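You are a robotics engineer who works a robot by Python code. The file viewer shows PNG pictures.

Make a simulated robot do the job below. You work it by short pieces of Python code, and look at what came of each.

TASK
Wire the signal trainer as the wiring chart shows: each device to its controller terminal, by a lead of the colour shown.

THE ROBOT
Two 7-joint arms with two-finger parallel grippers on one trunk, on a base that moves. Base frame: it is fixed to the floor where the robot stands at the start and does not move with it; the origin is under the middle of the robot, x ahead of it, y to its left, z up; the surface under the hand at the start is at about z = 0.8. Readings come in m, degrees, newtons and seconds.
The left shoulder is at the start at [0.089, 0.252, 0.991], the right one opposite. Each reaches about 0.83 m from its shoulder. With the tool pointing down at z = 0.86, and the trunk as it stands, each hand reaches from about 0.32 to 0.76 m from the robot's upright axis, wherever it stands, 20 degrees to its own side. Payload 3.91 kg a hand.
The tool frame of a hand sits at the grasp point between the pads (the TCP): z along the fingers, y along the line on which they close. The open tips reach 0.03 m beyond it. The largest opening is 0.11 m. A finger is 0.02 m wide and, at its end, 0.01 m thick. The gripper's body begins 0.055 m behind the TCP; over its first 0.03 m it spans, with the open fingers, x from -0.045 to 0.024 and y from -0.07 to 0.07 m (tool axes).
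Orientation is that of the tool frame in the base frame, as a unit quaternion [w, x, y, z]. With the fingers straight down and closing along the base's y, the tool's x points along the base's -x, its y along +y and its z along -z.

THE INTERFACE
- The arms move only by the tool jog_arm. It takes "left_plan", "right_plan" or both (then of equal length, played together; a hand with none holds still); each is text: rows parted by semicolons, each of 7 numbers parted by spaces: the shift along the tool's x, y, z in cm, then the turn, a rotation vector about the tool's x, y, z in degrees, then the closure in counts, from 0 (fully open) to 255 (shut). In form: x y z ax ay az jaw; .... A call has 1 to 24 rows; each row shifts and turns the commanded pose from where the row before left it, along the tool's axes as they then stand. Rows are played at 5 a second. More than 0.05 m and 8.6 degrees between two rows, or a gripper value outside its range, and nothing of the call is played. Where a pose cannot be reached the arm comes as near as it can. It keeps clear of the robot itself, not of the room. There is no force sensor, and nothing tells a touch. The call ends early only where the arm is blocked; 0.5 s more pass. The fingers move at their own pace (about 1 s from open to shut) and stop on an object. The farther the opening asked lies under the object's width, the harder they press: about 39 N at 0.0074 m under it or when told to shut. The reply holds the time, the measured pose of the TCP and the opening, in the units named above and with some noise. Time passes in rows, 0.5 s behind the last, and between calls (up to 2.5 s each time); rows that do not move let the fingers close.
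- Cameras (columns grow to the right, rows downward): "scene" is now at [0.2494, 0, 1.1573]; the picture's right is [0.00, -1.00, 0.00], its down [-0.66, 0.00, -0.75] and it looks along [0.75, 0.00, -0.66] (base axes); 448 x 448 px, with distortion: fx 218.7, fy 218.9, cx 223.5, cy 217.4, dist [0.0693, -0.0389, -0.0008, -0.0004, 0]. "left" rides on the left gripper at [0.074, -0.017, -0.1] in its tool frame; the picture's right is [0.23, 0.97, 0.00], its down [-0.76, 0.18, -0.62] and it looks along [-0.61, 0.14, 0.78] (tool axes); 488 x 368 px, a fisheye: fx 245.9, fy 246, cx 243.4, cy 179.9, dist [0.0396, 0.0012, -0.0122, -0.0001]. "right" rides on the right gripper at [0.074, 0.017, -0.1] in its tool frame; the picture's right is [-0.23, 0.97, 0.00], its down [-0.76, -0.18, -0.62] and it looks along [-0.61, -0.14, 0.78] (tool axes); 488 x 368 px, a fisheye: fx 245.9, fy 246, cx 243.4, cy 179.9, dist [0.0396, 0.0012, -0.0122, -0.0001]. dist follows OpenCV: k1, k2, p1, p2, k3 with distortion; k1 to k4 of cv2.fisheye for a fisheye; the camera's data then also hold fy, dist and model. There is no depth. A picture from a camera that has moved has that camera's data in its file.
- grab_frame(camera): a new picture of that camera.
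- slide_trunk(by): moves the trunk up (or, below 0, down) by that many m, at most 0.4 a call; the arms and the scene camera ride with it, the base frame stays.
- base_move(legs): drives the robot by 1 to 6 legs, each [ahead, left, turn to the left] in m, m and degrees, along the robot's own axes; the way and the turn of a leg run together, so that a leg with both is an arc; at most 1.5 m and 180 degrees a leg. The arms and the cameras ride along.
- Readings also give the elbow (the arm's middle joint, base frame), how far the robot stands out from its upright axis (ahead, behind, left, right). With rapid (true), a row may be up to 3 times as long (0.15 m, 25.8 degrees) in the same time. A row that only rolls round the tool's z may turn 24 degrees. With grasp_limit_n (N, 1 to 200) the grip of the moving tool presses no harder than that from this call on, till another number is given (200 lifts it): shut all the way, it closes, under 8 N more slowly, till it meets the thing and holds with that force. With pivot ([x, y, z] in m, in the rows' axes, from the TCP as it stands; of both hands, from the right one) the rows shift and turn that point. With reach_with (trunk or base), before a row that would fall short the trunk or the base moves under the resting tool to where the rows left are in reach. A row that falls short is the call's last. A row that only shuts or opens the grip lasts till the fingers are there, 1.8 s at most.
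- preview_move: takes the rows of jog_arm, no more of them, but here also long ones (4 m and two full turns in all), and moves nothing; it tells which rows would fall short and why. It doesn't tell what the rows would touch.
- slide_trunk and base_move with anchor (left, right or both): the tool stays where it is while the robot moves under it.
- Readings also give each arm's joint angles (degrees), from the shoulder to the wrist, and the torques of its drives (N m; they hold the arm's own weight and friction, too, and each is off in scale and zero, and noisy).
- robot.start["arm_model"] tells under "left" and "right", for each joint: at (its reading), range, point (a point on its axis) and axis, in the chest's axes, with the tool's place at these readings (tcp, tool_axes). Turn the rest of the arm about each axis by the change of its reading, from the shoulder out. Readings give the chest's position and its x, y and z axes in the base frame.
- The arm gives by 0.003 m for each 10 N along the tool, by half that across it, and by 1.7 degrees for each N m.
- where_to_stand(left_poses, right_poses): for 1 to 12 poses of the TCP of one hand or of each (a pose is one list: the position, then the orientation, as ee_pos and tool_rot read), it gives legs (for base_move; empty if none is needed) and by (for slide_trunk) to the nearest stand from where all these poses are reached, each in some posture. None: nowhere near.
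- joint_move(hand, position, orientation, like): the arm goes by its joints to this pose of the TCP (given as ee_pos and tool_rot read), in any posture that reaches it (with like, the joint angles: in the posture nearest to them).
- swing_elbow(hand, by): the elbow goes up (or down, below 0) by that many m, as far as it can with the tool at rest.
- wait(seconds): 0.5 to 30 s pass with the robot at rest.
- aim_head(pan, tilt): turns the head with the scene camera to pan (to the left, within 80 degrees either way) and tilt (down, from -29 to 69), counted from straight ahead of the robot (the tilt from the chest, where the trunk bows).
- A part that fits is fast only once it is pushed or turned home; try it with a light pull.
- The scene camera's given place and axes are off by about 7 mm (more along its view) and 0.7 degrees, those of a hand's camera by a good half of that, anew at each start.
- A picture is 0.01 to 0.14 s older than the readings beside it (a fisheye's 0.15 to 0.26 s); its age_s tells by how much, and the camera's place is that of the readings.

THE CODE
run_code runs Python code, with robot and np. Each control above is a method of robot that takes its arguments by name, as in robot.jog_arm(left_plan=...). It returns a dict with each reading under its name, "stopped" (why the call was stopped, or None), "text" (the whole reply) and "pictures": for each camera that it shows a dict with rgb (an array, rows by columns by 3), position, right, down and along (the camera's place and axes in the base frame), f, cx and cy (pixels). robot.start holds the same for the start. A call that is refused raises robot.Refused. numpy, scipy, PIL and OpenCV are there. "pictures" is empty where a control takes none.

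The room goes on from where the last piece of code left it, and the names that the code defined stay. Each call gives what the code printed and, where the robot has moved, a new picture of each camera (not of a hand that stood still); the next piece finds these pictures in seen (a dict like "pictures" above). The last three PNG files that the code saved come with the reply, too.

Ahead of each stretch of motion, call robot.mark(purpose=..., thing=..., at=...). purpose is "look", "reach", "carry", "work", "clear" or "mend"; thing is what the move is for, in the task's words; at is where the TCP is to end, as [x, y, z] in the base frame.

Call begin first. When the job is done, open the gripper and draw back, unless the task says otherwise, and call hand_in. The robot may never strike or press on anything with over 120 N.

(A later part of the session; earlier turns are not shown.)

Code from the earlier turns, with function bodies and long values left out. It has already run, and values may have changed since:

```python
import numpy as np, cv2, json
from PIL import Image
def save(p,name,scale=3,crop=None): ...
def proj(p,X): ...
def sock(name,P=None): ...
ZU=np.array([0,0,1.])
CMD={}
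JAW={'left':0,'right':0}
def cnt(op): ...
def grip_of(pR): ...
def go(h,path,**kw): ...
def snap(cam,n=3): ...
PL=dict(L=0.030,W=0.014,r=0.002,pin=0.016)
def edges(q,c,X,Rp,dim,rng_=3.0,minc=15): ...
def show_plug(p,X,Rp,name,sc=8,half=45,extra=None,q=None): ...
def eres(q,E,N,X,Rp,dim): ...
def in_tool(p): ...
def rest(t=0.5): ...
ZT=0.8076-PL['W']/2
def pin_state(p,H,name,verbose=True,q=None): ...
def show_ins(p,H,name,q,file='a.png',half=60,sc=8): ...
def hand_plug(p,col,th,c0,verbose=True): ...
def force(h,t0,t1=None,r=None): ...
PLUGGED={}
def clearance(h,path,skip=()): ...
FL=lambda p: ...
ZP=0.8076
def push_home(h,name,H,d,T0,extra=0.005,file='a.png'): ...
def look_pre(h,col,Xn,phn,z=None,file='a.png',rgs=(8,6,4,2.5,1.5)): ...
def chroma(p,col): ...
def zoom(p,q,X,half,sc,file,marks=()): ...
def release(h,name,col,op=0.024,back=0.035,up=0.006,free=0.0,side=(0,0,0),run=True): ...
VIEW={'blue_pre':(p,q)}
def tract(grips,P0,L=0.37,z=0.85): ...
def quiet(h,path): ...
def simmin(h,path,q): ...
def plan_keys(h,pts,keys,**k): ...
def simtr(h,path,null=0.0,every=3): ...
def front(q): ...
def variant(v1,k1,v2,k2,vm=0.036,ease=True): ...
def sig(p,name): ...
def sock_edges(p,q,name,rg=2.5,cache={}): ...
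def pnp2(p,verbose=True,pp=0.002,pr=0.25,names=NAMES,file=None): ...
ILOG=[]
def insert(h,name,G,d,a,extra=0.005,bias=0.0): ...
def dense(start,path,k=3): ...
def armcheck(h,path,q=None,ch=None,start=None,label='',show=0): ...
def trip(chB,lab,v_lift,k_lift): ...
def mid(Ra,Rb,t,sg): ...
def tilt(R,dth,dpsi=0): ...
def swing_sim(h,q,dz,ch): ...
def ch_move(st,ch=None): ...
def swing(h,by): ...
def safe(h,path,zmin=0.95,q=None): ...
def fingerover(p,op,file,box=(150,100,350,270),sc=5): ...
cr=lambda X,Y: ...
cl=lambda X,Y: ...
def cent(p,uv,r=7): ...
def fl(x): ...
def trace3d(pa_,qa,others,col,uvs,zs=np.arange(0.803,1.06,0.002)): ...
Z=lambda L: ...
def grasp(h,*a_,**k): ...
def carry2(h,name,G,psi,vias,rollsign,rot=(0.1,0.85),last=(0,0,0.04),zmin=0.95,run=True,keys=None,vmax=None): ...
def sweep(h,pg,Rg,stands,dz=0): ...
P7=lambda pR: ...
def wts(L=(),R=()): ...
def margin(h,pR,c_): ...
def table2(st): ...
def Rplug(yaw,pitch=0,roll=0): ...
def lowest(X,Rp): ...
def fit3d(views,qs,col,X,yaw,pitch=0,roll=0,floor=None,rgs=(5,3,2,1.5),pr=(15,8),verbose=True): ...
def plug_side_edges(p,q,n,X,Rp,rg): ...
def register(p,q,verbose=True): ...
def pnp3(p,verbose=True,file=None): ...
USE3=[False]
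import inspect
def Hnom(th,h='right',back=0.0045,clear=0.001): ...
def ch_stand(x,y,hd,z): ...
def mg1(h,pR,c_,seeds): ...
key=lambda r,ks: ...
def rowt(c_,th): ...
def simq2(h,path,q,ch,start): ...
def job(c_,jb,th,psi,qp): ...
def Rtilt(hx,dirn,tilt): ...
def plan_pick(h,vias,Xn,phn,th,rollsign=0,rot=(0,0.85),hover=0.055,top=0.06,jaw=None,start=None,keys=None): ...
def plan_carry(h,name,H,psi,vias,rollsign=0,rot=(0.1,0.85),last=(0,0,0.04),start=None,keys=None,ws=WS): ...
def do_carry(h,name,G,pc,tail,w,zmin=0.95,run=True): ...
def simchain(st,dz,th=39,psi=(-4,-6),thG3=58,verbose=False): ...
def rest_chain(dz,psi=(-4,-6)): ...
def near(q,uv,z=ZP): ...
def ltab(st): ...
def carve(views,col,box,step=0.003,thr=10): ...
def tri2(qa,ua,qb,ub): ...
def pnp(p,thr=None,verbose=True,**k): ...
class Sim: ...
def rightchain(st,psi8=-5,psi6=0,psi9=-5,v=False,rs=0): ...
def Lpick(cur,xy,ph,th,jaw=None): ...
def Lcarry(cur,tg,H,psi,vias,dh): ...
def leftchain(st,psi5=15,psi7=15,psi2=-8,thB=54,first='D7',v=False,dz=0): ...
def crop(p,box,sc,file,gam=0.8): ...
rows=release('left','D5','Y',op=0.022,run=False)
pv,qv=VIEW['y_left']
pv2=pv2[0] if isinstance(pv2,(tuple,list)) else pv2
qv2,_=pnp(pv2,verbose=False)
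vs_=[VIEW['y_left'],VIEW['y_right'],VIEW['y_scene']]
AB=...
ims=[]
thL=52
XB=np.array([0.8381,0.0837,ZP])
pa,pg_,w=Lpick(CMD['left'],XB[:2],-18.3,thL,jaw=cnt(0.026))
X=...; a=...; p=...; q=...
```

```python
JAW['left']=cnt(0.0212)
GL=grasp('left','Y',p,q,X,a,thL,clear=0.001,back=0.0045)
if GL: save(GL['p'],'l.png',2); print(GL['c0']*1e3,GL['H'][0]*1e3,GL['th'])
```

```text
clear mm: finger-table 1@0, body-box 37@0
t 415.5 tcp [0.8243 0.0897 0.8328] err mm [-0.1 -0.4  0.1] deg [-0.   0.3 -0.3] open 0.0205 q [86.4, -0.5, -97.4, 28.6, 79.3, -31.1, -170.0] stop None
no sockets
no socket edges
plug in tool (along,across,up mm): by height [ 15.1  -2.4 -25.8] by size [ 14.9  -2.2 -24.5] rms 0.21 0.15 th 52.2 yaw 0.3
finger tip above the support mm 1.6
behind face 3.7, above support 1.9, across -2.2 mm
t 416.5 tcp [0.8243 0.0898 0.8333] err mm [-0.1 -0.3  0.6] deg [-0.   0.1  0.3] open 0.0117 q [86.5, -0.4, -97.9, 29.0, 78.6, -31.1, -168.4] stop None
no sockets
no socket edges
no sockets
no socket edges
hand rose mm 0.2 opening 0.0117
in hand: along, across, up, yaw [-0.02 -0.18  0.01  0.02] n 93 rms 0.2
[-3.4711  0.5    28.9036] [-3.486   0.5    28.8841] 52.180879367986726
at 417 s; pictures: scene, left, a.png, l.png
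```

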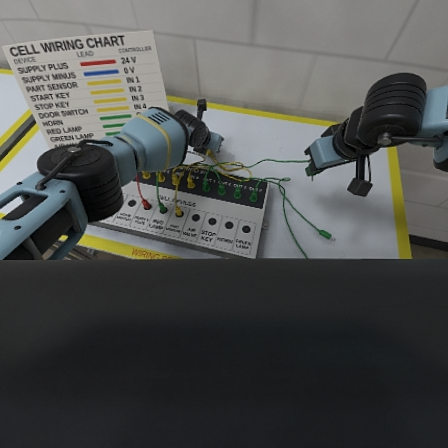

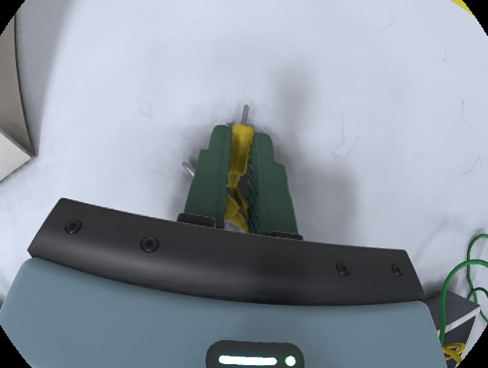

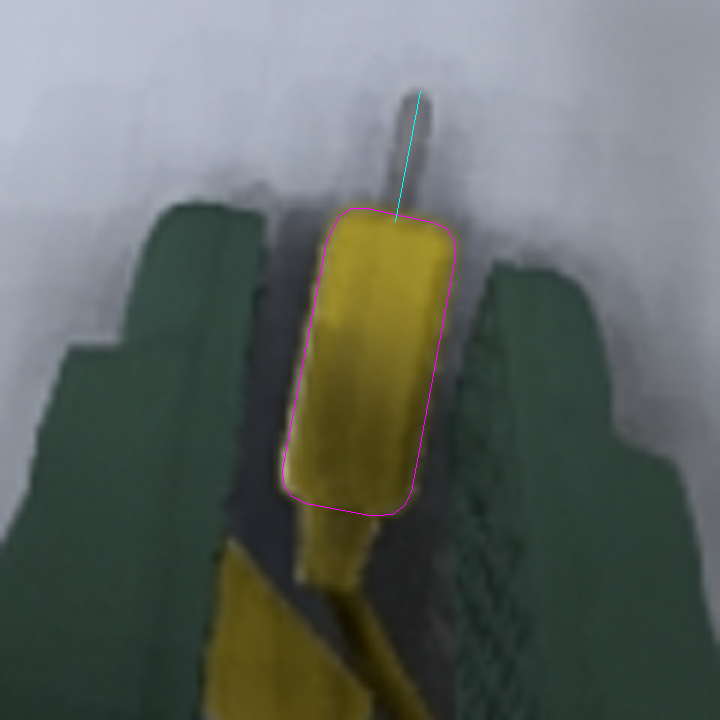

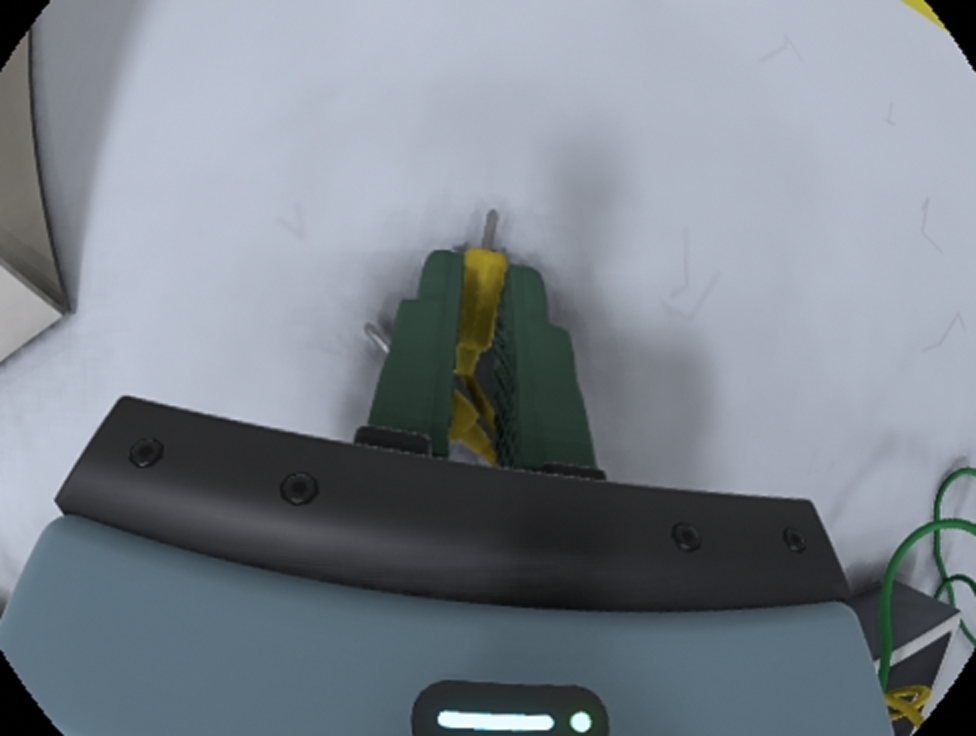

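```python
g=grip_of(CMD['left']); psi7=-2
pc,tail,w=Lcarry(CMD['left'],'D7',GL['H'],psi7,[g+[-0.008,0,0.08],(0.74,0.095,0.995),(0.60,0.06,0.985)],180+psi7+18.3)
armcheck('left',pc+tail,show=2,label=str(w)); clearance('left',pc)
k=next(i for i,r_ in enumerate(pc) if grip_of(r_[:2])[0]<0.745); print(k,grip_of(pc[k][:2]))
if safe('left',pc+tail):
    robot.mark(purpose='carry',thing='yellow plug to its device socket',at=FL(pc[-1][0])); go('left',pc[:k+1],**({'rapid':True} if w>8.3 else {})); rest()
    pR=snap('right',5); pS=snap('scene',5); pL=snap('left',5)
    crop(pR,(320,95,488,235),6,'a.png'); crop(pS,(130,90,290,210),7,'b.png'); save(pL,'l.png',2)
```

```text
1 [0.83 0.08 0.88] [  96.    1. -100.   38.   77.  -48. -151.] [0.46 0.23 1.15]
    3 [0.8  0.09 0.95] [ 104.    6. -100.   51.   78.  -62. -127.] [0.46 0.25 1.2 ]
    5 [0.78 0.09 0.98] [ 107.   11.  -98.   64.   76.  -67. -101.] [0.45 0.29 1.22]
    7 [0.75 0.09 0.99] [109.  16. -97.  74.  75. -70. -76.] [0.45 0.31 1.22]
    9 [0.72 0.09 0.99] [108.  19. -96.  83.  73. -73. -51.] [0.44 0.33 1.22]
    11 [0.69 0.09 0.99] [108.  22. -95.  91.  71. -76. -26.] [0.43 0.34 1.22]
    13 [0.65 0.07 0.99] [106.  24. -93. 101.  65. -79.   2.] [0.43 0.35 1.21]
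    15 [0.62 0.06 0.99] [103.  25. -91. 110.  60. -83.  28.] [0.43 0.36 1.19]
    17 [0.58 0.06 0.98] [ 99.  25. -90. 118.  54. -87.  54.] [0.42 0.36 1.17]
    19 [0.54 0.04 0.96] [ 92.  25. -92. 128.  40. -94.  79.] [0.42 0.36 1.13]
    21 [0.52 0.04 0.91] [  81.   24. -104.  131.    6.  -97.   98.] [0.4  0.35 1.07]
    23 [0.52 0.04 0.86] [  77.   23. -109.  124.   -2.  -93.  102.] [0.38 0.35 1.05]
10 left rows 25 err 0.0 max q2 25.0 min elbow z 1.05 margins [61 23 38 12 86 15  7] end [  78   23 -108  132    0 -100  101]
clear mm: finger-table 26@0, finger-box 27@22
8 [0.7347 0.0949 0.995 ]
check: elbow z 1.051 margin 7.2 end [  78   23 -108  132    0 -100  101] every row is in reach
t 419.3 tcp [0.7238 0.095  1.0212] err mm [-0.1  0.1  0.4] deg [-0.2  0.2  0.2] open 0.0117 q [109.5, 17.6, -97.8, 78.2, 75.1, -70.5, -63.7] stop None
at 420 s; pictures: scene, left, a.png, b.png, l.png
```

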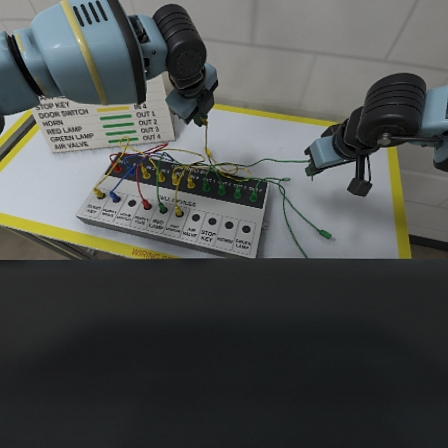

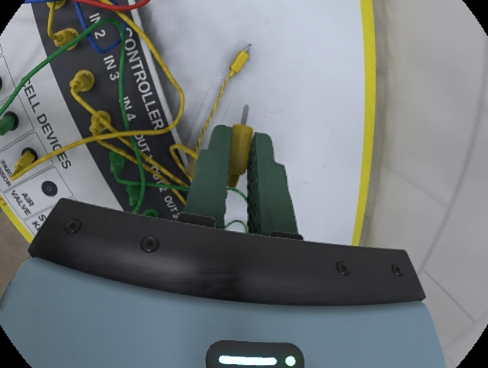

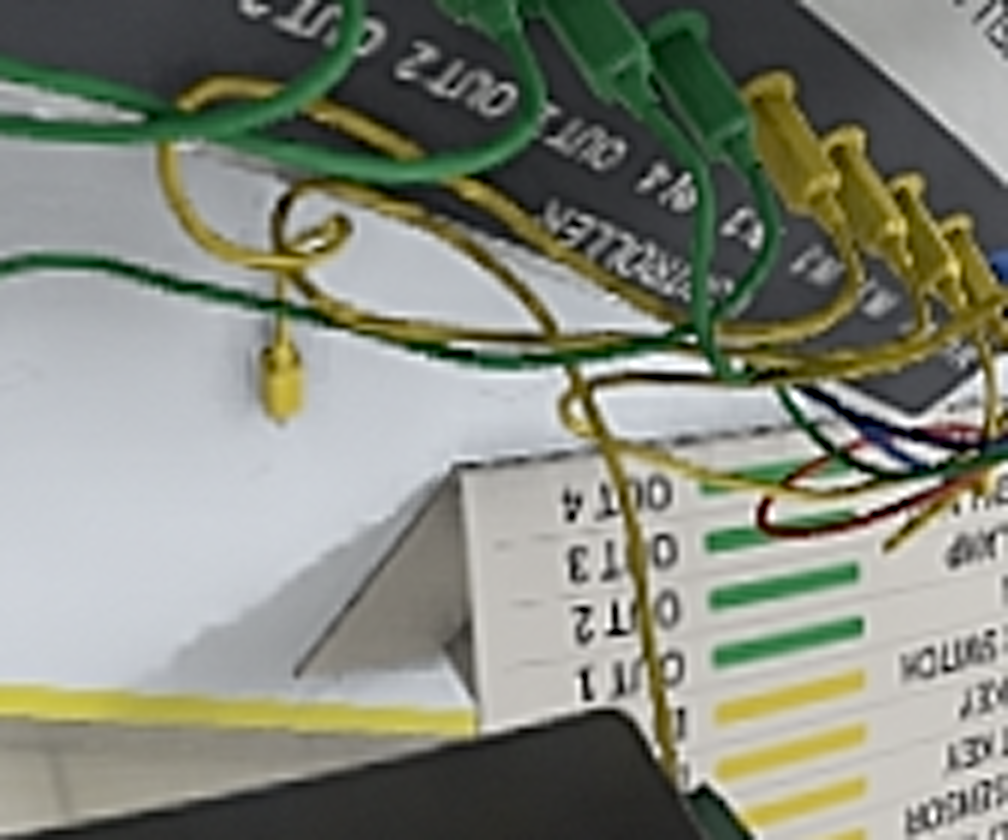

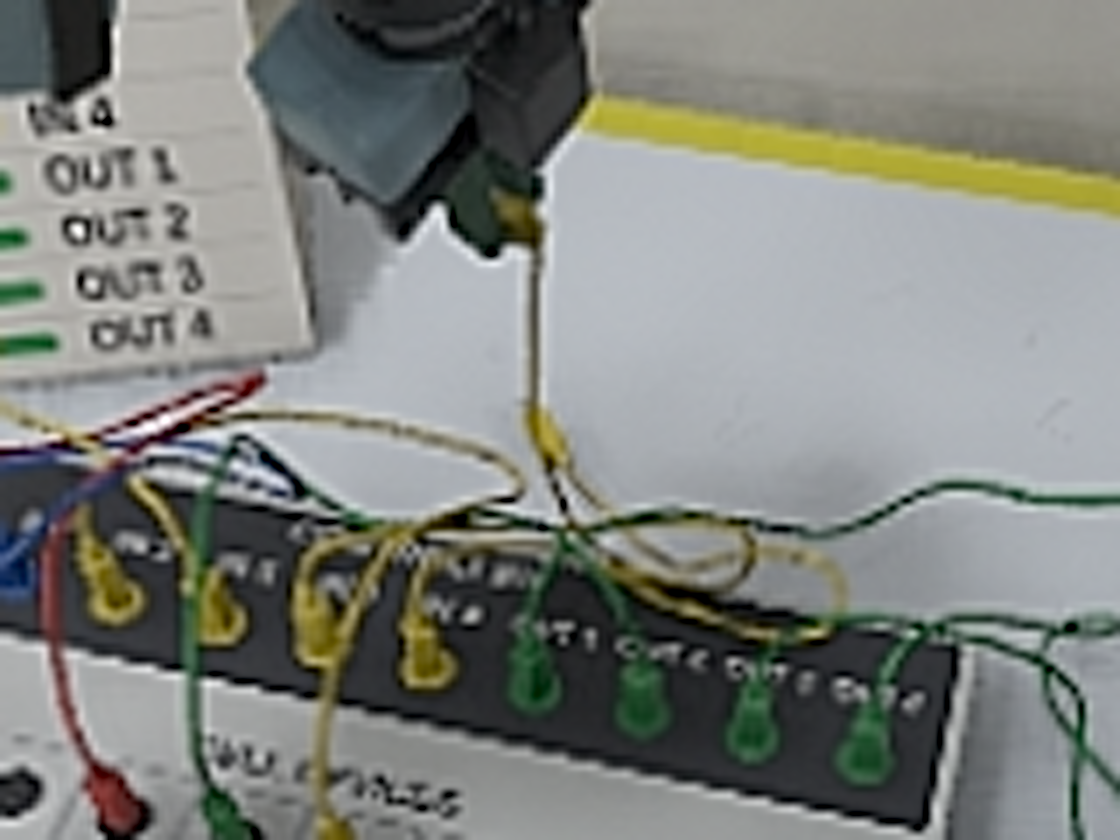

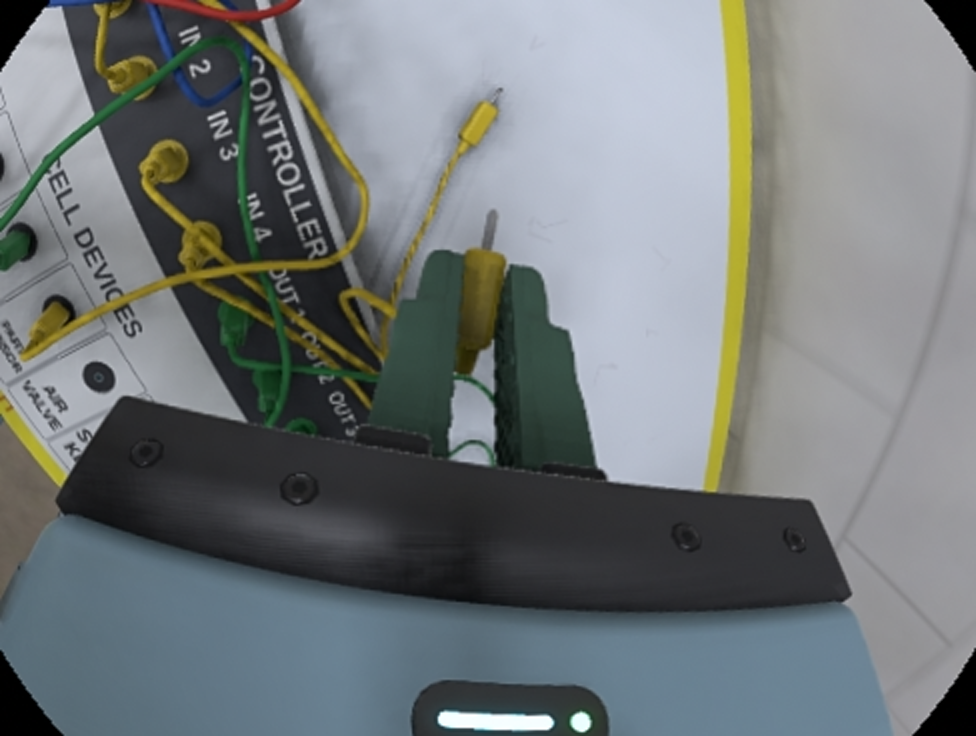

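```python
VIEW['B_up']=(pR,pS,pL)
d,a,p=do_carry('left','D7',GL,pc[k+1:],tail,w)
pS=snap('scene',5); crop(pS,(90,110,300,250),6,'b.png');
```

```text
clear mm: finger-box 4@14, body-box 43@14
check: elbow z 1.057 margin 11.8 end [  79   23 -110  132    0 -100  103] every row is in reach
rows 14 w 10
t 422.9 tcp [0.4959 0.0411 0.902 ] err mm [-1.1  0.3 -1.2] deg [-0.2  0.2  0.1] open 0.0116 q [80.3, 23.3, -108.0, 128.1, 2.2, -95.5, 101.6] stop None
in hand: along, across, up, yaw [ 0.19 -0.2   0.02  0.  ] n 90 rms 0.31
slip since grasp mm 0.21
pnp2 left {'D4': 40, 'D5': 38, 'D6': 48, 'D7': 48, 'D8': 48, 'D9': 48, 'C8': 37} shift [ 0.2 -1.1  0.7] turn [ 0.01 -0.16 -0.12] bias [0.06 0.   0.   0.   0.15] med px 0.1
D7 tip offset mm: ahead -1.5 left -0.6 up 9.5  lean deg: ahead -0.1 left -0.0
at 424 s; pictures: scene, left, a.png, l.png, b.png
```

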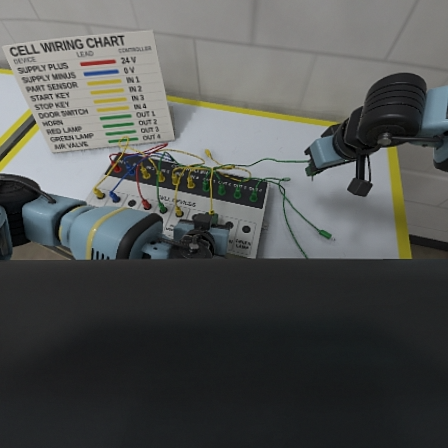

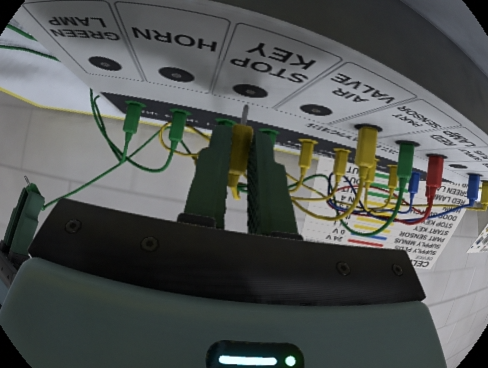

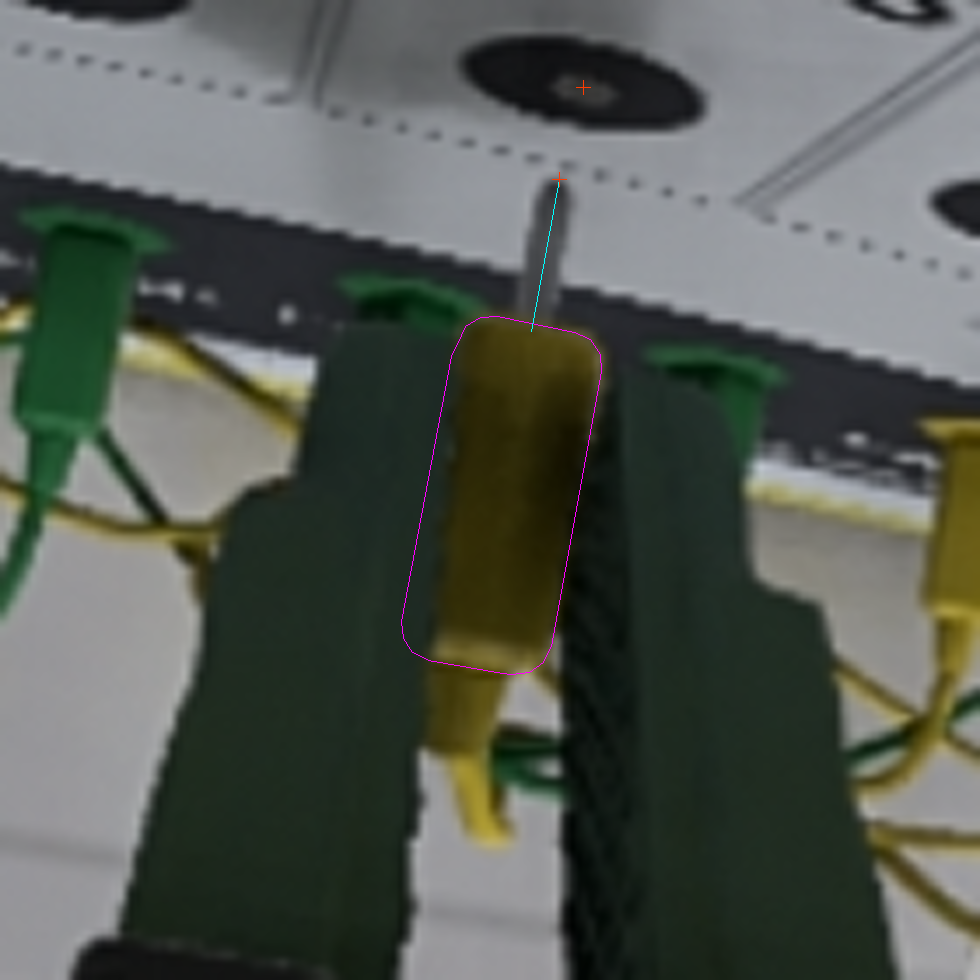

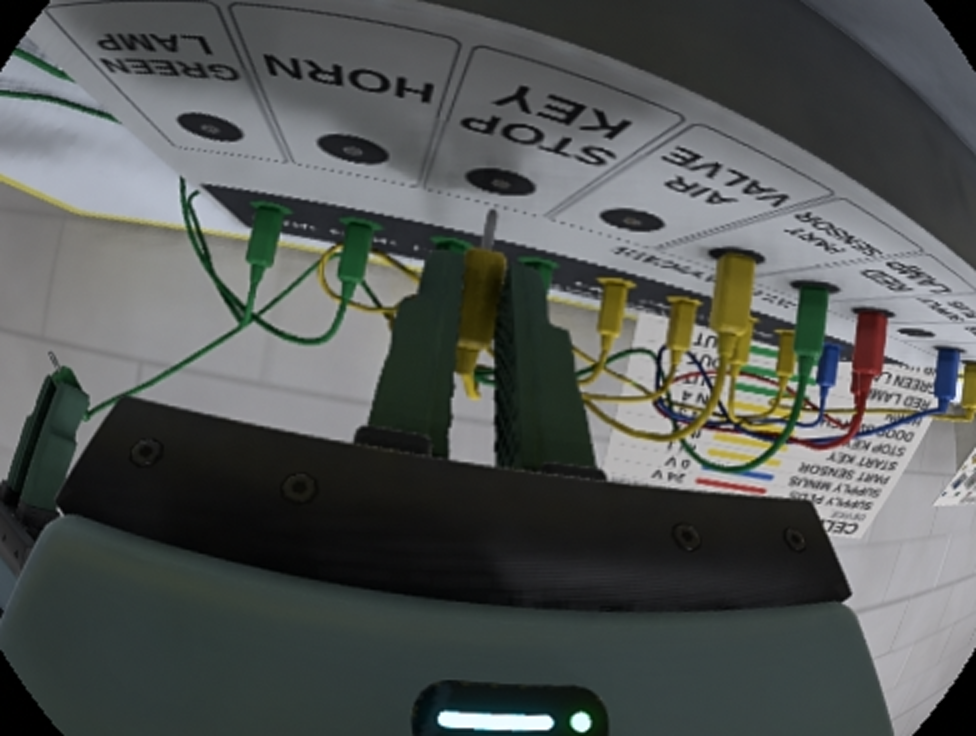

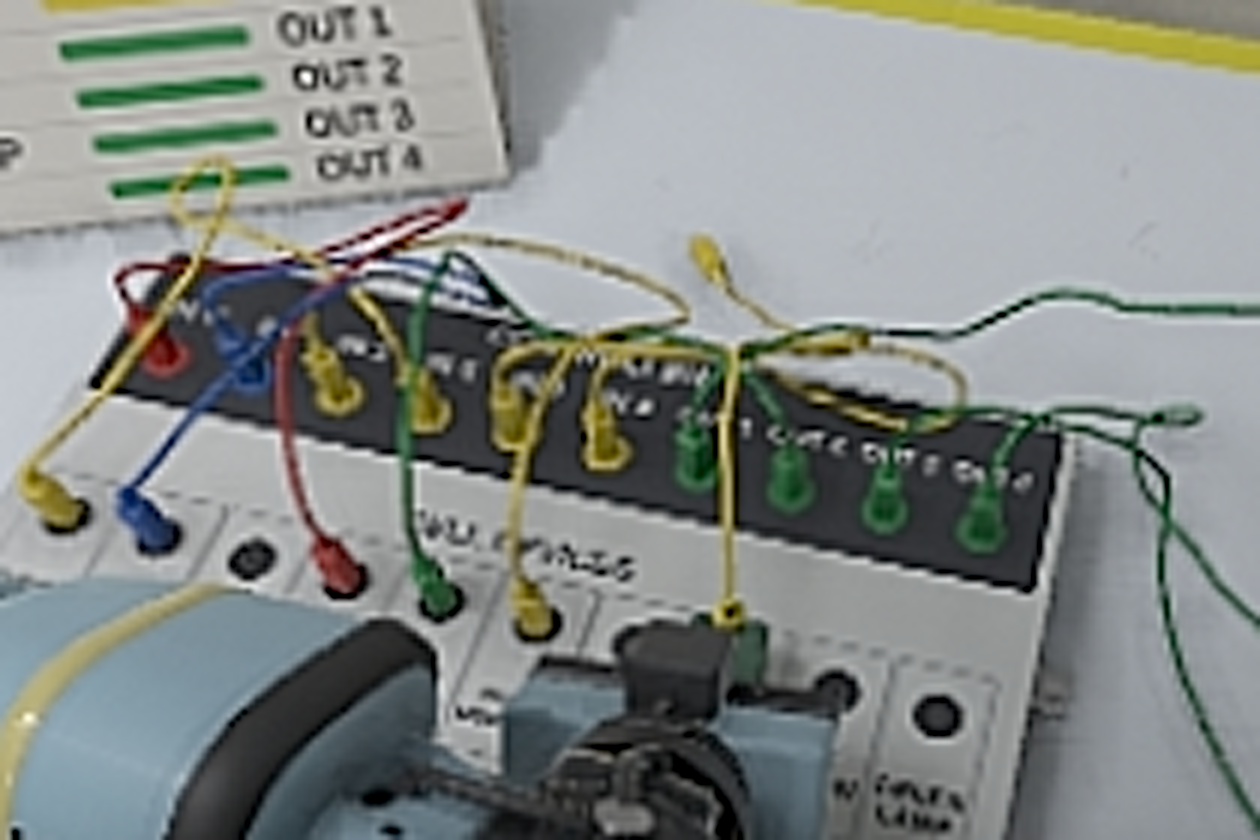

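```python
q,_=pnp(p); register(p,q); USE3[0]=True
d,a,q,_=pin_state(p,GL['H'],'D7')
try:
    ok,d,a,T0,p=insert('left','D7',GL,d,a); print(ok); save(p,'l.png',2)
finally: USE3[0]=False
```

```text
pnp2 left {'D4': 40, 'D5': 38, 'D6': 48, 'D7': 48, 'D8': 48, 'D9': 48, 'C8': 37} shift [ 0.2 -1.1  0.7] turn [ 0.01 -0.16 -0.12] bias [0.06 0.   0.   0.   0.15] med px 0.1
  C5 43 / 45 [ 0.1  0.1 16.   0.8];  D3 72 / 77 [ 0.2  0.2 -3.1 -0. ];  D4 81 / 85 [ 0.   0.3 38.7  0.2];  C8 48 / 52 [ 0.  -0.  -0.   0.5];  C9 50 / 56 [-0.   0.1 -4.2 -0.1];  D5 82 / 89 [ 0.3 -0.3  5.5  0. ];
pnp3 {'C5': 45, 'D3': 77, 'D4': 85, 'C8': 52, 'C9': 56, 'D5': 89} sockets 7 shift [ 0.3 -1.1  0.7] turn [ 0.01 -0.17 -0.12] med px 0.11
D7 tip offset mm: ahead -1.4 left -0.6 up 9.5  lean deg: ahead -0.1 left -0.0
t 424.2 tcp [0.4973 0.0402 0.8954] err mm [-0.7 -1.  -0.8] deg [ 0.  -0.2  0.1] open 0.0116 q [79.7, 23.1, -108.5, 127.0, 0.9, -94.9, 101.7] stop None
pnp3 {'C5': 44, 'D3': 78, 'D4': 85, 'C8': 56, 'C9': 57, 'D5': 95} sockets 6 shift [ 1.6 -1.7 -0.4] turn [-0.02 -0.19  0.03] med px 0.13
D7 tip offset mm: ahead 0.2 left -1.4 up 3.1  lean deg: ahead 0.4 left 0.1
t 425.9 tcp [0.4957 0.0414 0.8915] err mm [-2.2 -0.9  4.9] deg [-0.2 -0.9  0.2] open 0.0116 q [79.7, 23.0, -109.7, 126.5, -0.3, -94.6, 102.7] stop None
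pnp3 {'C5': 49, 'D3': 78, 'D4': 86, 'C8': 56, 'C9': 57, 'D5': 92} sockets 5 shift [ 1.  -1.9 -0.4] turn [ 0.05 -0.21 -0.09] med px 0.12
D7 tip offset mm: ahead -0.1 left -0.3 up -1.1  lean deg: ahead 1.1 left 0.0
force [-3.4  2.2 11.1]
NOT IN
False
at 426 s; pictures: scene, left, a.png, l.png
```

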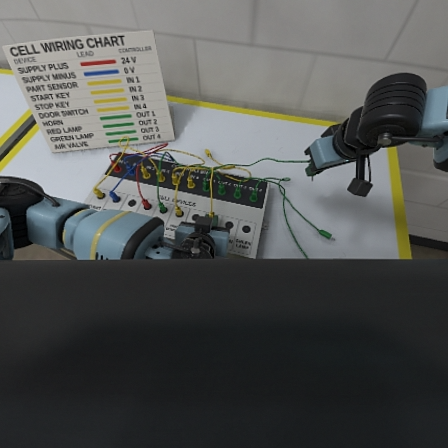

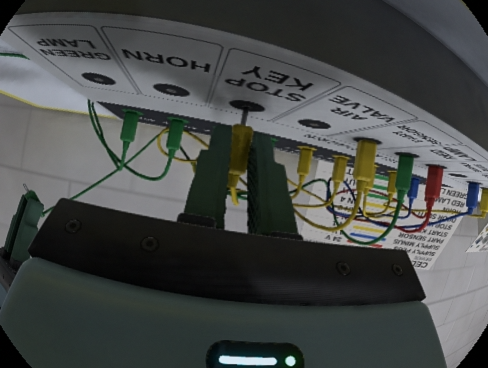

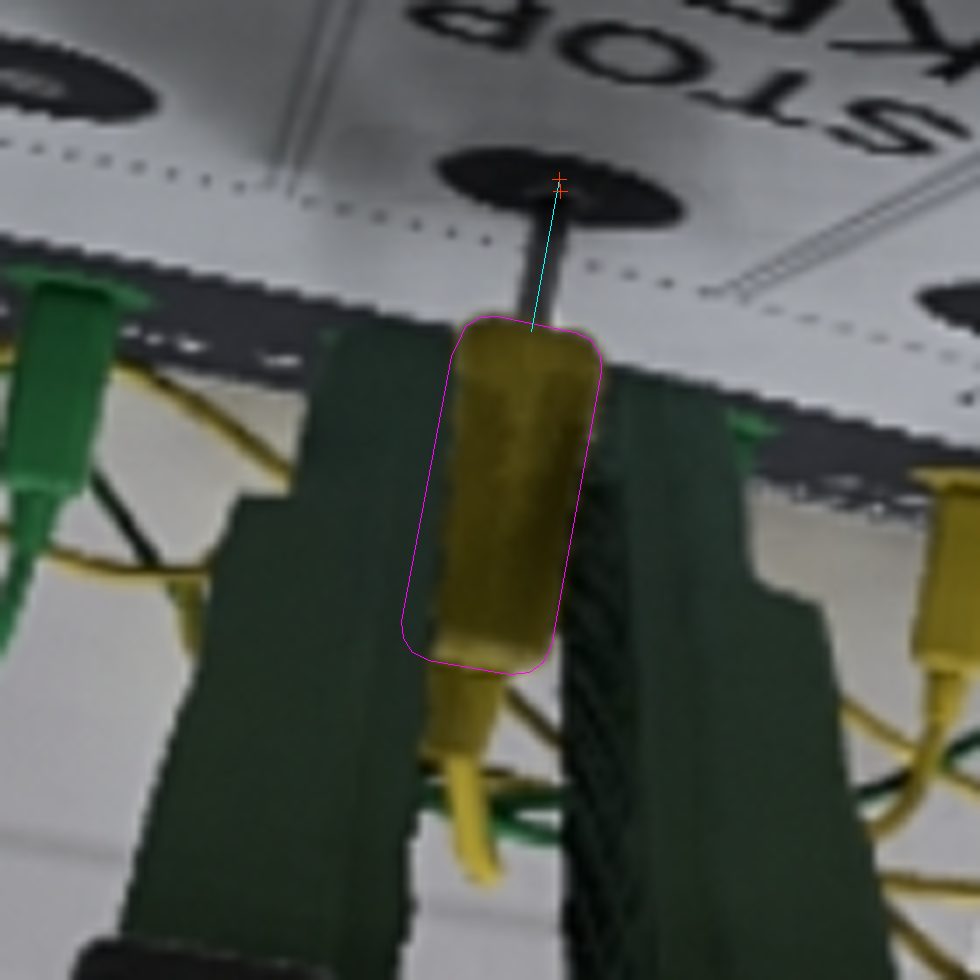

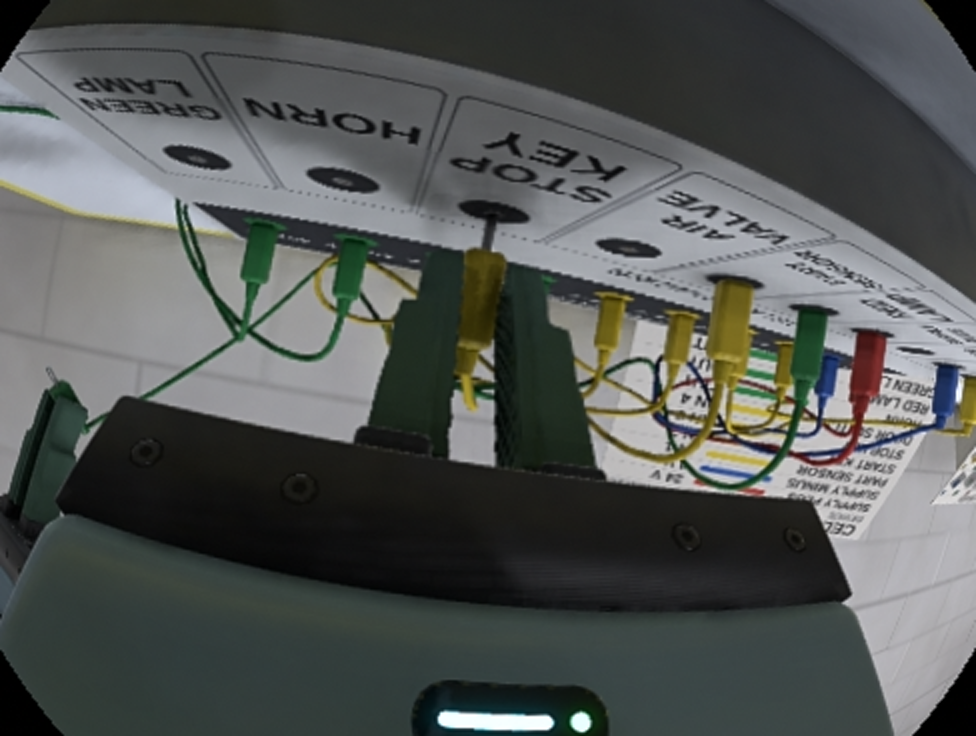

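```python
pR=snap('right',12); qR_,_=pnp(pR); pL=snap('left',8); USE3[0]=True; d,a,qL_,(pt,Rt)=pin_state(pL,GL['H'],'D7'); USE3[0]=False
c,Rp=GL['H']; tip=pt+Rt@(c+Rp[:,0]*(PL['L']/2+PL['pin'])); base=pt+Rt@(c+Rp[:,0]*(PL['L']/2))
print(proj(qR_,sock('D7')),qR_['position'])
zoom(pR,qR_,sock('D7')+ZU*0.008,25,18,'a.png',marks=[sock('D7'),base]); zoom(pL,qL_,sock('D7')+ZU*0.004,30,16,'b.png',marks=[sock('D7'),tip,base])
print(hand_plug(pL,'Y',GL['th'],GL['c0']))
```

```text
no sockets
pnp2 right {'D6': 21, 'D7': 39, 'D8': 35, 'C3': 17, 'C4': 13, 'C5': 23, 'C6': 21, 'C7': 23, 'C8': 37, 'C9': 37} shift [-0.3  0.4 -0.1] turn [ 0.05 -0.04 -0.02] bias [ 0.07 -0.    0.    0.08  0.14] med px 0.08
pnp3 {'C5': 49, 'D3': 78, 'D4': 86, 'C8': 56, 'C9': 57, 'D5': 92} sockets 5 shift [ 1.  -1.8 -0.4] turn [ 0.04 -0.21 -0.09] med px 0.11
D7 tip offset mm: ahead -0.1 left -0.3 up -1.1  lean deg: ahead 1.1 left 0.0
[[462.412   32.7226]] [ 0.5145 -0.2211  1.0571]
in hand: along, across, up, yaw [-0.04 -0.2  -0.   -0.01] n 93 rms 0.27
(array([-0.0035,  0.0005,  0.0289]), array([[ 0.79  ,  0.    ,  0.6132],
       [ 0.    , -1.    ,  0.    ],
       [ 0.6132,  0.    , -0.79  ]]))
at 426 s; pictures: a.png, b.png
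```

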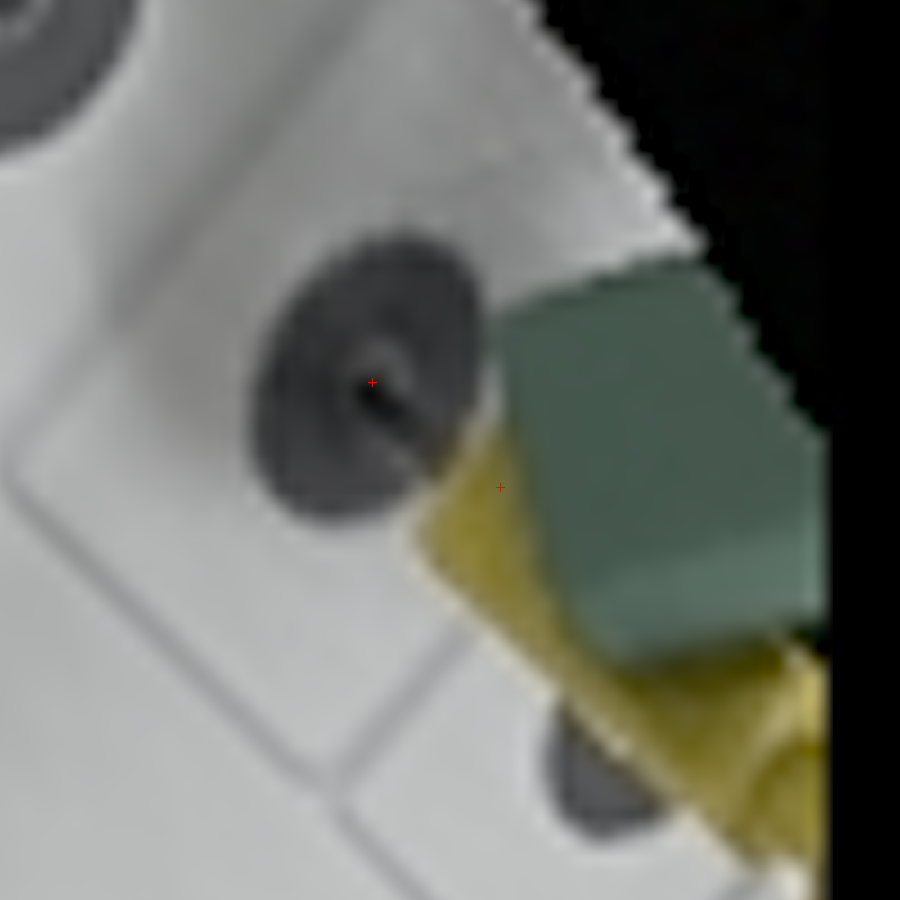

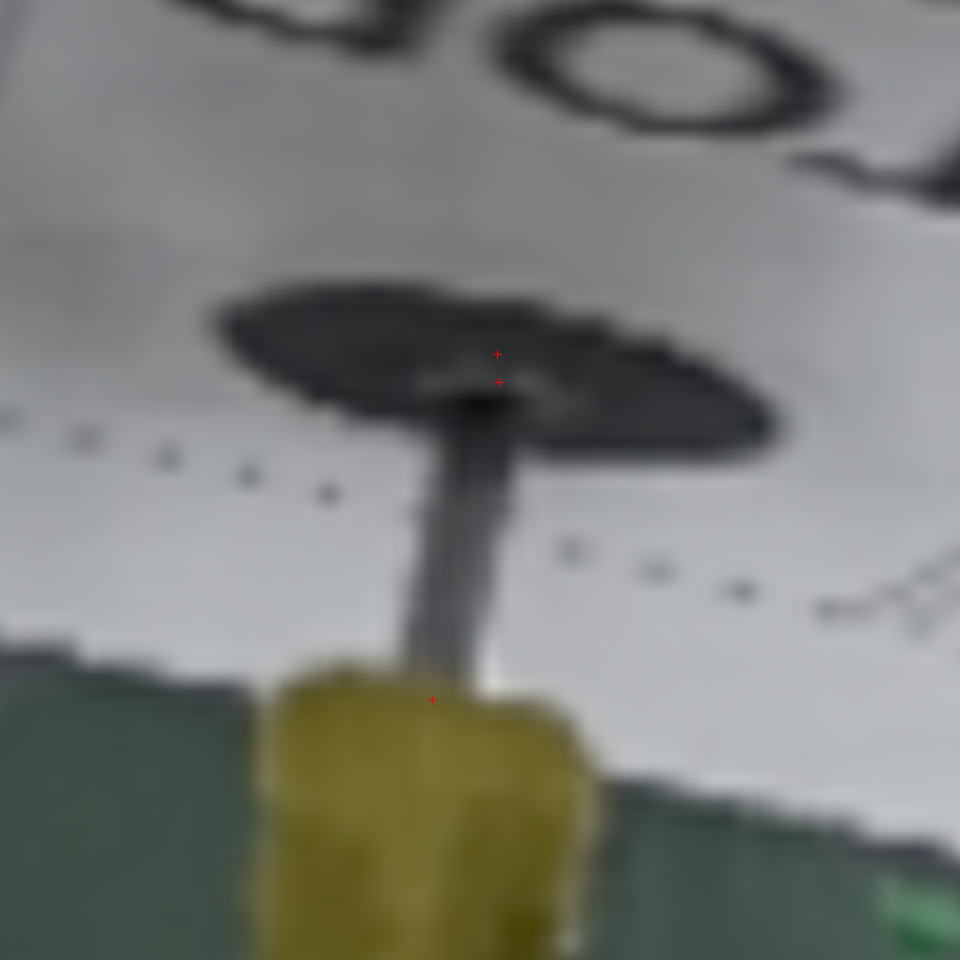

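```python
Xw=pt+Rt@c; Rw=Rt@Rp; hd=Rt[:,2]*[1,1,0]; hd/=np.linalg.norm(hd)
show_plug(pR,Xw,Rw,'a.png',half=25,sc=18,q=qR_)
E,N=edges(qR_,chroma(pR,'Y'),Xw+hd*0.001,Rw,PL,2.5); print(len(E))
r0=eres(qR_,E,N,Xw,Rw,PL); r1=eres(qR_,E,N,Xw+hd*0.001,Rw,PL)
for e_,n_,a_,b_ in zip(E,N,r0,r1): print(e_.round(1),n_.round(2),round(a_,2),round(b_,2),round(a_/(a_-b_),2) if abs(a_-b_)>0.3 else '')
```

```text
63
[465.3  40.7] [-0.95 -0.31] -0.63 -0.23 1.55
[465.5  39.9] [-0.95 -0.31] -0.49 -0.25 
[465.9  39.2] [-0.83 -0.56] -0.3 -0.24 
[466.3  38.5] [-0.83 -0.56] -0.33 -0.31 
[466.6  37.7] [-0.83 -0.56] -0.49 -0.47 
[467.1  37.1] [-0.83 -0.56] -0.46 -0.45 
[467.4  36.4] [-0.83 -0.56] -0.59 -0.58 
[467.8  35.6] [-0.83 -0.56] -0.73 -0.72 
[468.5  35. ] [-0.62 -0.79] -0.45 -0.48 
[469.1  34.4] [-0.62 -0.79] -0.43 -0.66 
[470.2  35.4] [-0.04 -1.  ] 1.15 0.76 2.98
[470.3  36.1] [ 0.47 -0.88] 1.57 1.37 
[470.5  37.3] [ 0.47 -0.88] 2.47 2.48 
[470.6  37.5] [ 0.67 -0.75] 2.66 2.63 
[471.   38.2] [ 0.67 -0.75] 3.41 2.9 6.6
[471.5  38.9] [ 0.67 -0.75] 3.86 3.06 4.84
[471.9  39.6] [ 0.67 -0.75] 4.12 3.32 5.16
[472.6  40.1] [ 0.67 -0.75] 4.07 3.27 5.09
[480.7  46.6] [ 0.67 -0.75] 3.6 2.79 4.4
[481.4  47.1] [ 0.67 -0.75] 3.45 2.63 4.21
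[482.3  47.2] [ 0.67 -0.75] 2.99 2.16 3.63
[484.   46.5] [ 0.67 -0.75] 1.33 0.51 1.62
[485.1  46.4] [ 0.67 -0.75] 0.48 -0.35 0.58
[485.8  46.9] [ 0.67 -0.75] 0.38 -0.45 0.46
[486.4  47.5] [ 0.67 -0.75] 0.43 -0.4 0.52
[486.9  48.1] [ 0.73 -0.68] 0.47 -0.35 0.58
[487.8  48.3] [ 0.73 -0.68] -0.04 -0.85 -0.05
[488.9  48.4] [ 0.73 -0.68] -0.8 -1.6 -0.99
[490.   48.4] [ 0.73 -0.68] -1.6 -2.4 -1.99
[484.3  59.6] [-0.01  1.  ] -0.86 -0.2 1.3
[483.5  59.3] [-0.52  0.85] -0.86 -0.04 1.04
[482.8  59.1] [-0.52  0.85] -1.05 -0.22 1.27
[482.1  58.6] [-0.68  0.73] -1.08 -0.25 1.31
[481.5  58.1] [-0.68  0.73] -1.09 -0.26 1.32
[480.9  57.5] [-0.68  0.73] -1.11 -0.29 1.36
[480.3  57. ] [-0.68  0.73] -1.12 -0.3 1.36
[479.6  56.5] [-0.68  0.73] -1.25 -0.43 1.53
[479.1  55.9] [-0.68  0.73] -1.15 -0.33 1.4
[478.4  55.5] [-0.68  0.73] -1.29 -0.47 1.58
[477.8  54.9] [-0.68  0.73] -1.31 -0.49 1.61
[477.2  54.4] [-0.68  0.73] -1.33 -0.51 1.63
[476.6  53.9] [-0.68  0.73] -1.36 -0.55 1.67
[476.   53.4] [-0.68  0.73] -1.5 -0.68 1.84
[475.4  52.8] [-0.68  0.73] -1.43 -0.62 1.76
[474.8  52.4] [-0.68  0.73] -1.54 -0.72 1.89
[474.2  51.7] [-0.68  0.73] -1.44 -0.63 1.77
[473.6  51.3] [-0.68  0.73] -1.53 -0.72 1.88
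[473.1  50.7] [-0.68  0.73] -1.44 -0.63 1.77
[472.4  50.2] [-0.68  0.73] -1.5 -0.69 1.86
[471.9  49.5] [-0.68  0.73] -1.4 -0.59 1.73
[471.4  49. ] [-0.68  0.73] -1.37 -0.56 1.7
[470.8  48.4] [-0.68  0.73] -1.32 -0.52 1.64
[470.3  47.7] [-0.68  0.73] -1.2 -0.39 1.49
[469.7  47.2] [-0.68  0.73] -1.24 -0.43 1.54
[469.2  46.6] [-0.68  0.73] -1.12 -0.31 1.39
[468.6  46.1] [-0.68  0.73] -1.21 -0.4 1.5
[468.1  45.5] [-0.68  0.73] -1.09 -0.28 1.35
[467.5  44.9] [-0.68  0.73] -1.07 -0.27 1.34
[466.9  44.3] [-0.68  0.73] -1.05 -0.25 1.31
[466.4  43.7] [-0.68  0.73] -0.9 -0.09 1.12
[465.8  43.1] [-0.81  0.58] -1.0 -0.23 1.31
[465.4  42.3] [-0.98  0.18] -0.9 -0.19 1.28
[465.3  41.6] [-0.98  0.18] -0.79 -0.21 1.36
at 426 s; pictures: a.png
```

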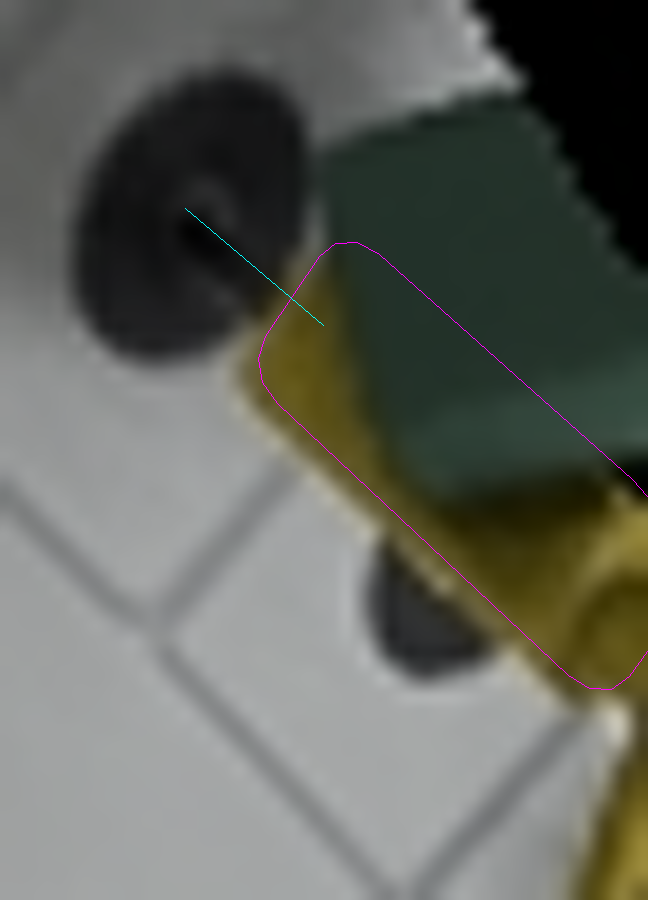

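```python
lt=np.cross(ZU,hd)
c,Rp=GL['H']; tipl=c+Rp[:,0]*(PL['L']/2+PL['pin']); cam=in_tool(pL)['position']; u=(tipl-cam)/np.linalg.norm(tipl-cam); u[1]=0
GL['H']=(c+u*0.001,Rp); GL['c0']=GL['c0']+u*0.001
p0,R0=CMD['left']; sh=-hd*0.0013+lt*0.0005
robot.mark(purpose='mend',thing='ease the yellow plug off the rim of STOP KEY',at=FL(p0+sh))
go('left',[(p0+sh*0.6+ZU*0.006,R0,255),(p0+sh+ZU*0.006,R0,255),(p0+sh+ZU*0.003,R0,255),(p0+sh,R0,255)]); rest()
USE3[0]=True; p=snap('left'); d,a,q,_=pin_state(p,GL['H'],'D7'); USE3[0]=False; show_ins(p,GL['H'],'D7',q,'a.png'); print(force('left',T0).round(1))
```

```text
t 427.6 tcp [0.4959 0.0425 0.8882] err mm [-0.7 -0.3  1.6] deg [-0.1 -0.4  0.1] open 0.0116 q [79.3, 23.1, -109.6, 126.3, -0.2, -94.3, 102.5] stop None
pnp3 {'C5': 48, 'D3': 78, 'D4': 85, 'C8': 56, 'C9': 56, 'D5': 91} sockets 5 shift [ 0.  -1.  -0.7] turn [-0.01 -0.16 -0.09] med px 0.15
D7 tip offset mm: ahead -0.3 left 0.1 up -5.7  lean deg: ahead 0.5 left 0.0
[-1.3  0.1  2.9]
at 428 s; pictures: scene, left, a.png
```

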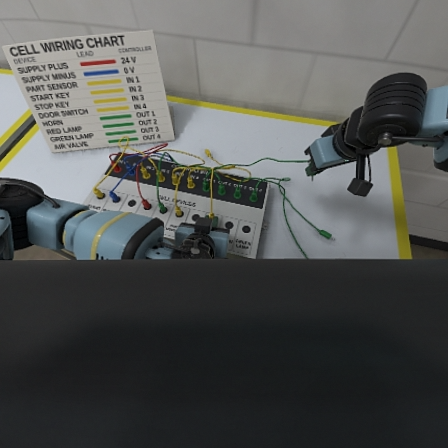

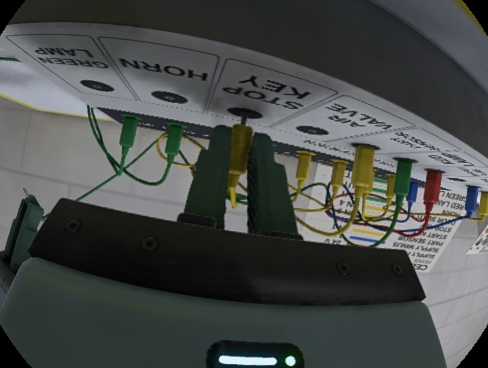

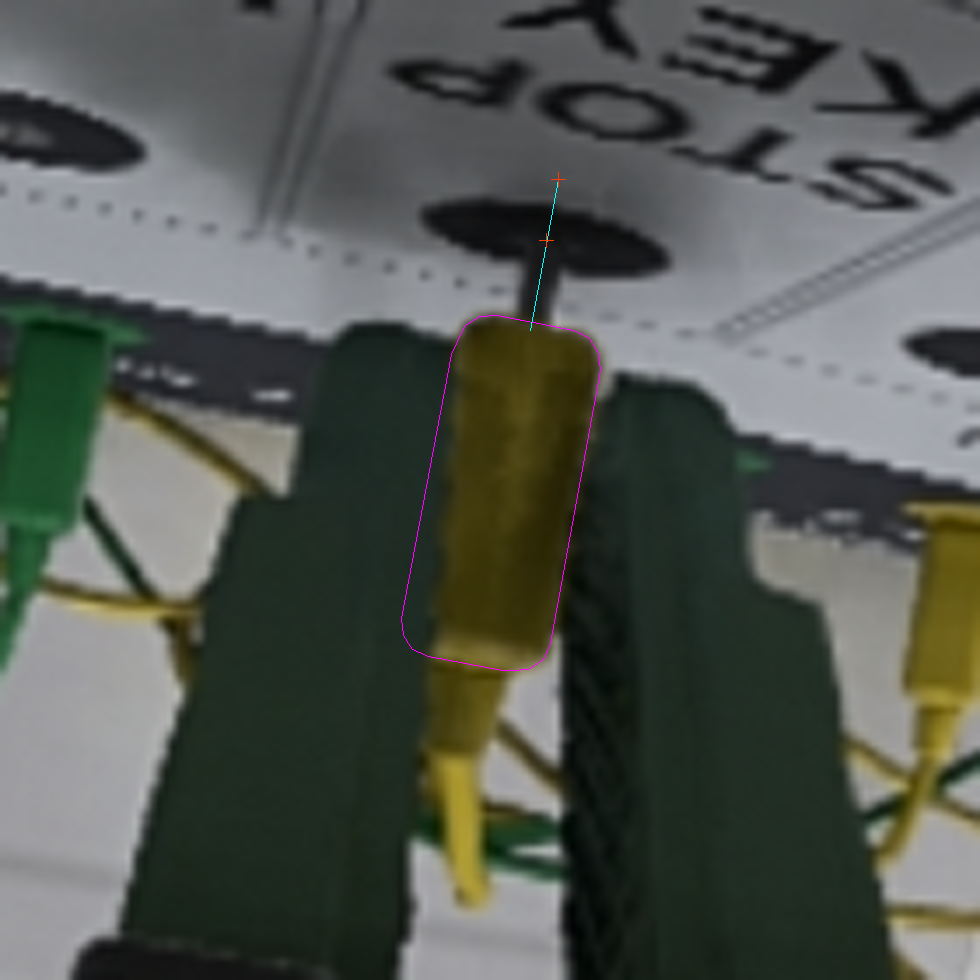

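```python
robot.mark(purpose='work',thing='push yellow plug into STOP KEY',at=FL(CMD['left'][0]-ZU*0.008))
USE3[0]=True
try:
    d,pc=push_home('left','D7',GL['H'],d,T0,extra=0.0045)
finally: USE3[0]=False
if d[2]<-0.0128: PLUGGED['D7']='Y'; ILOG.append(('left','D7','Y',d.round(4)))
save(pc,'l.png',2); print(PLUGGED)
```

```text
t 428.9 tcp [0.4963 0.0421 0.8785] err mm [-0.3 -0.7  4.5] deg [-0.2 -1.   0.2] open 0.0116 q [78.1, 23.0, -110.3, 125.1, -2.1, -93.7, 102.9] stop None
force [-1.1  1.8 11.4]
pnp3 {'C5': 49, 'D3': 80, 'D4': 85, 'C8': 57, 'C9': 56, 'D5': 94} sockets 4 shift [ 1.6 -1.5  0.6] turn [-0.04 -0.17 -0.12] med px 0.2
D7 tip offset mm: ahead -0.1 left 0.1 up -13.7  lean deg: ahead 1.2 left 0.0
{'C2': 'Y', 'C5': 'Y', 'C4': 'Y', 'C6': 'G', 'C7': 'G', 'C1': 'B', 'C0': 'R', 'C3': 'Y', 'D3': 'R', 'D1': 'B', 'D0': 'Y', 'D4': 'G', 'C8': 'G', 'C9': 'G', 'D5': 'Y', 'D7': 'Y'}
at 430 s; pictures: scene, left, a.png, l.png
```

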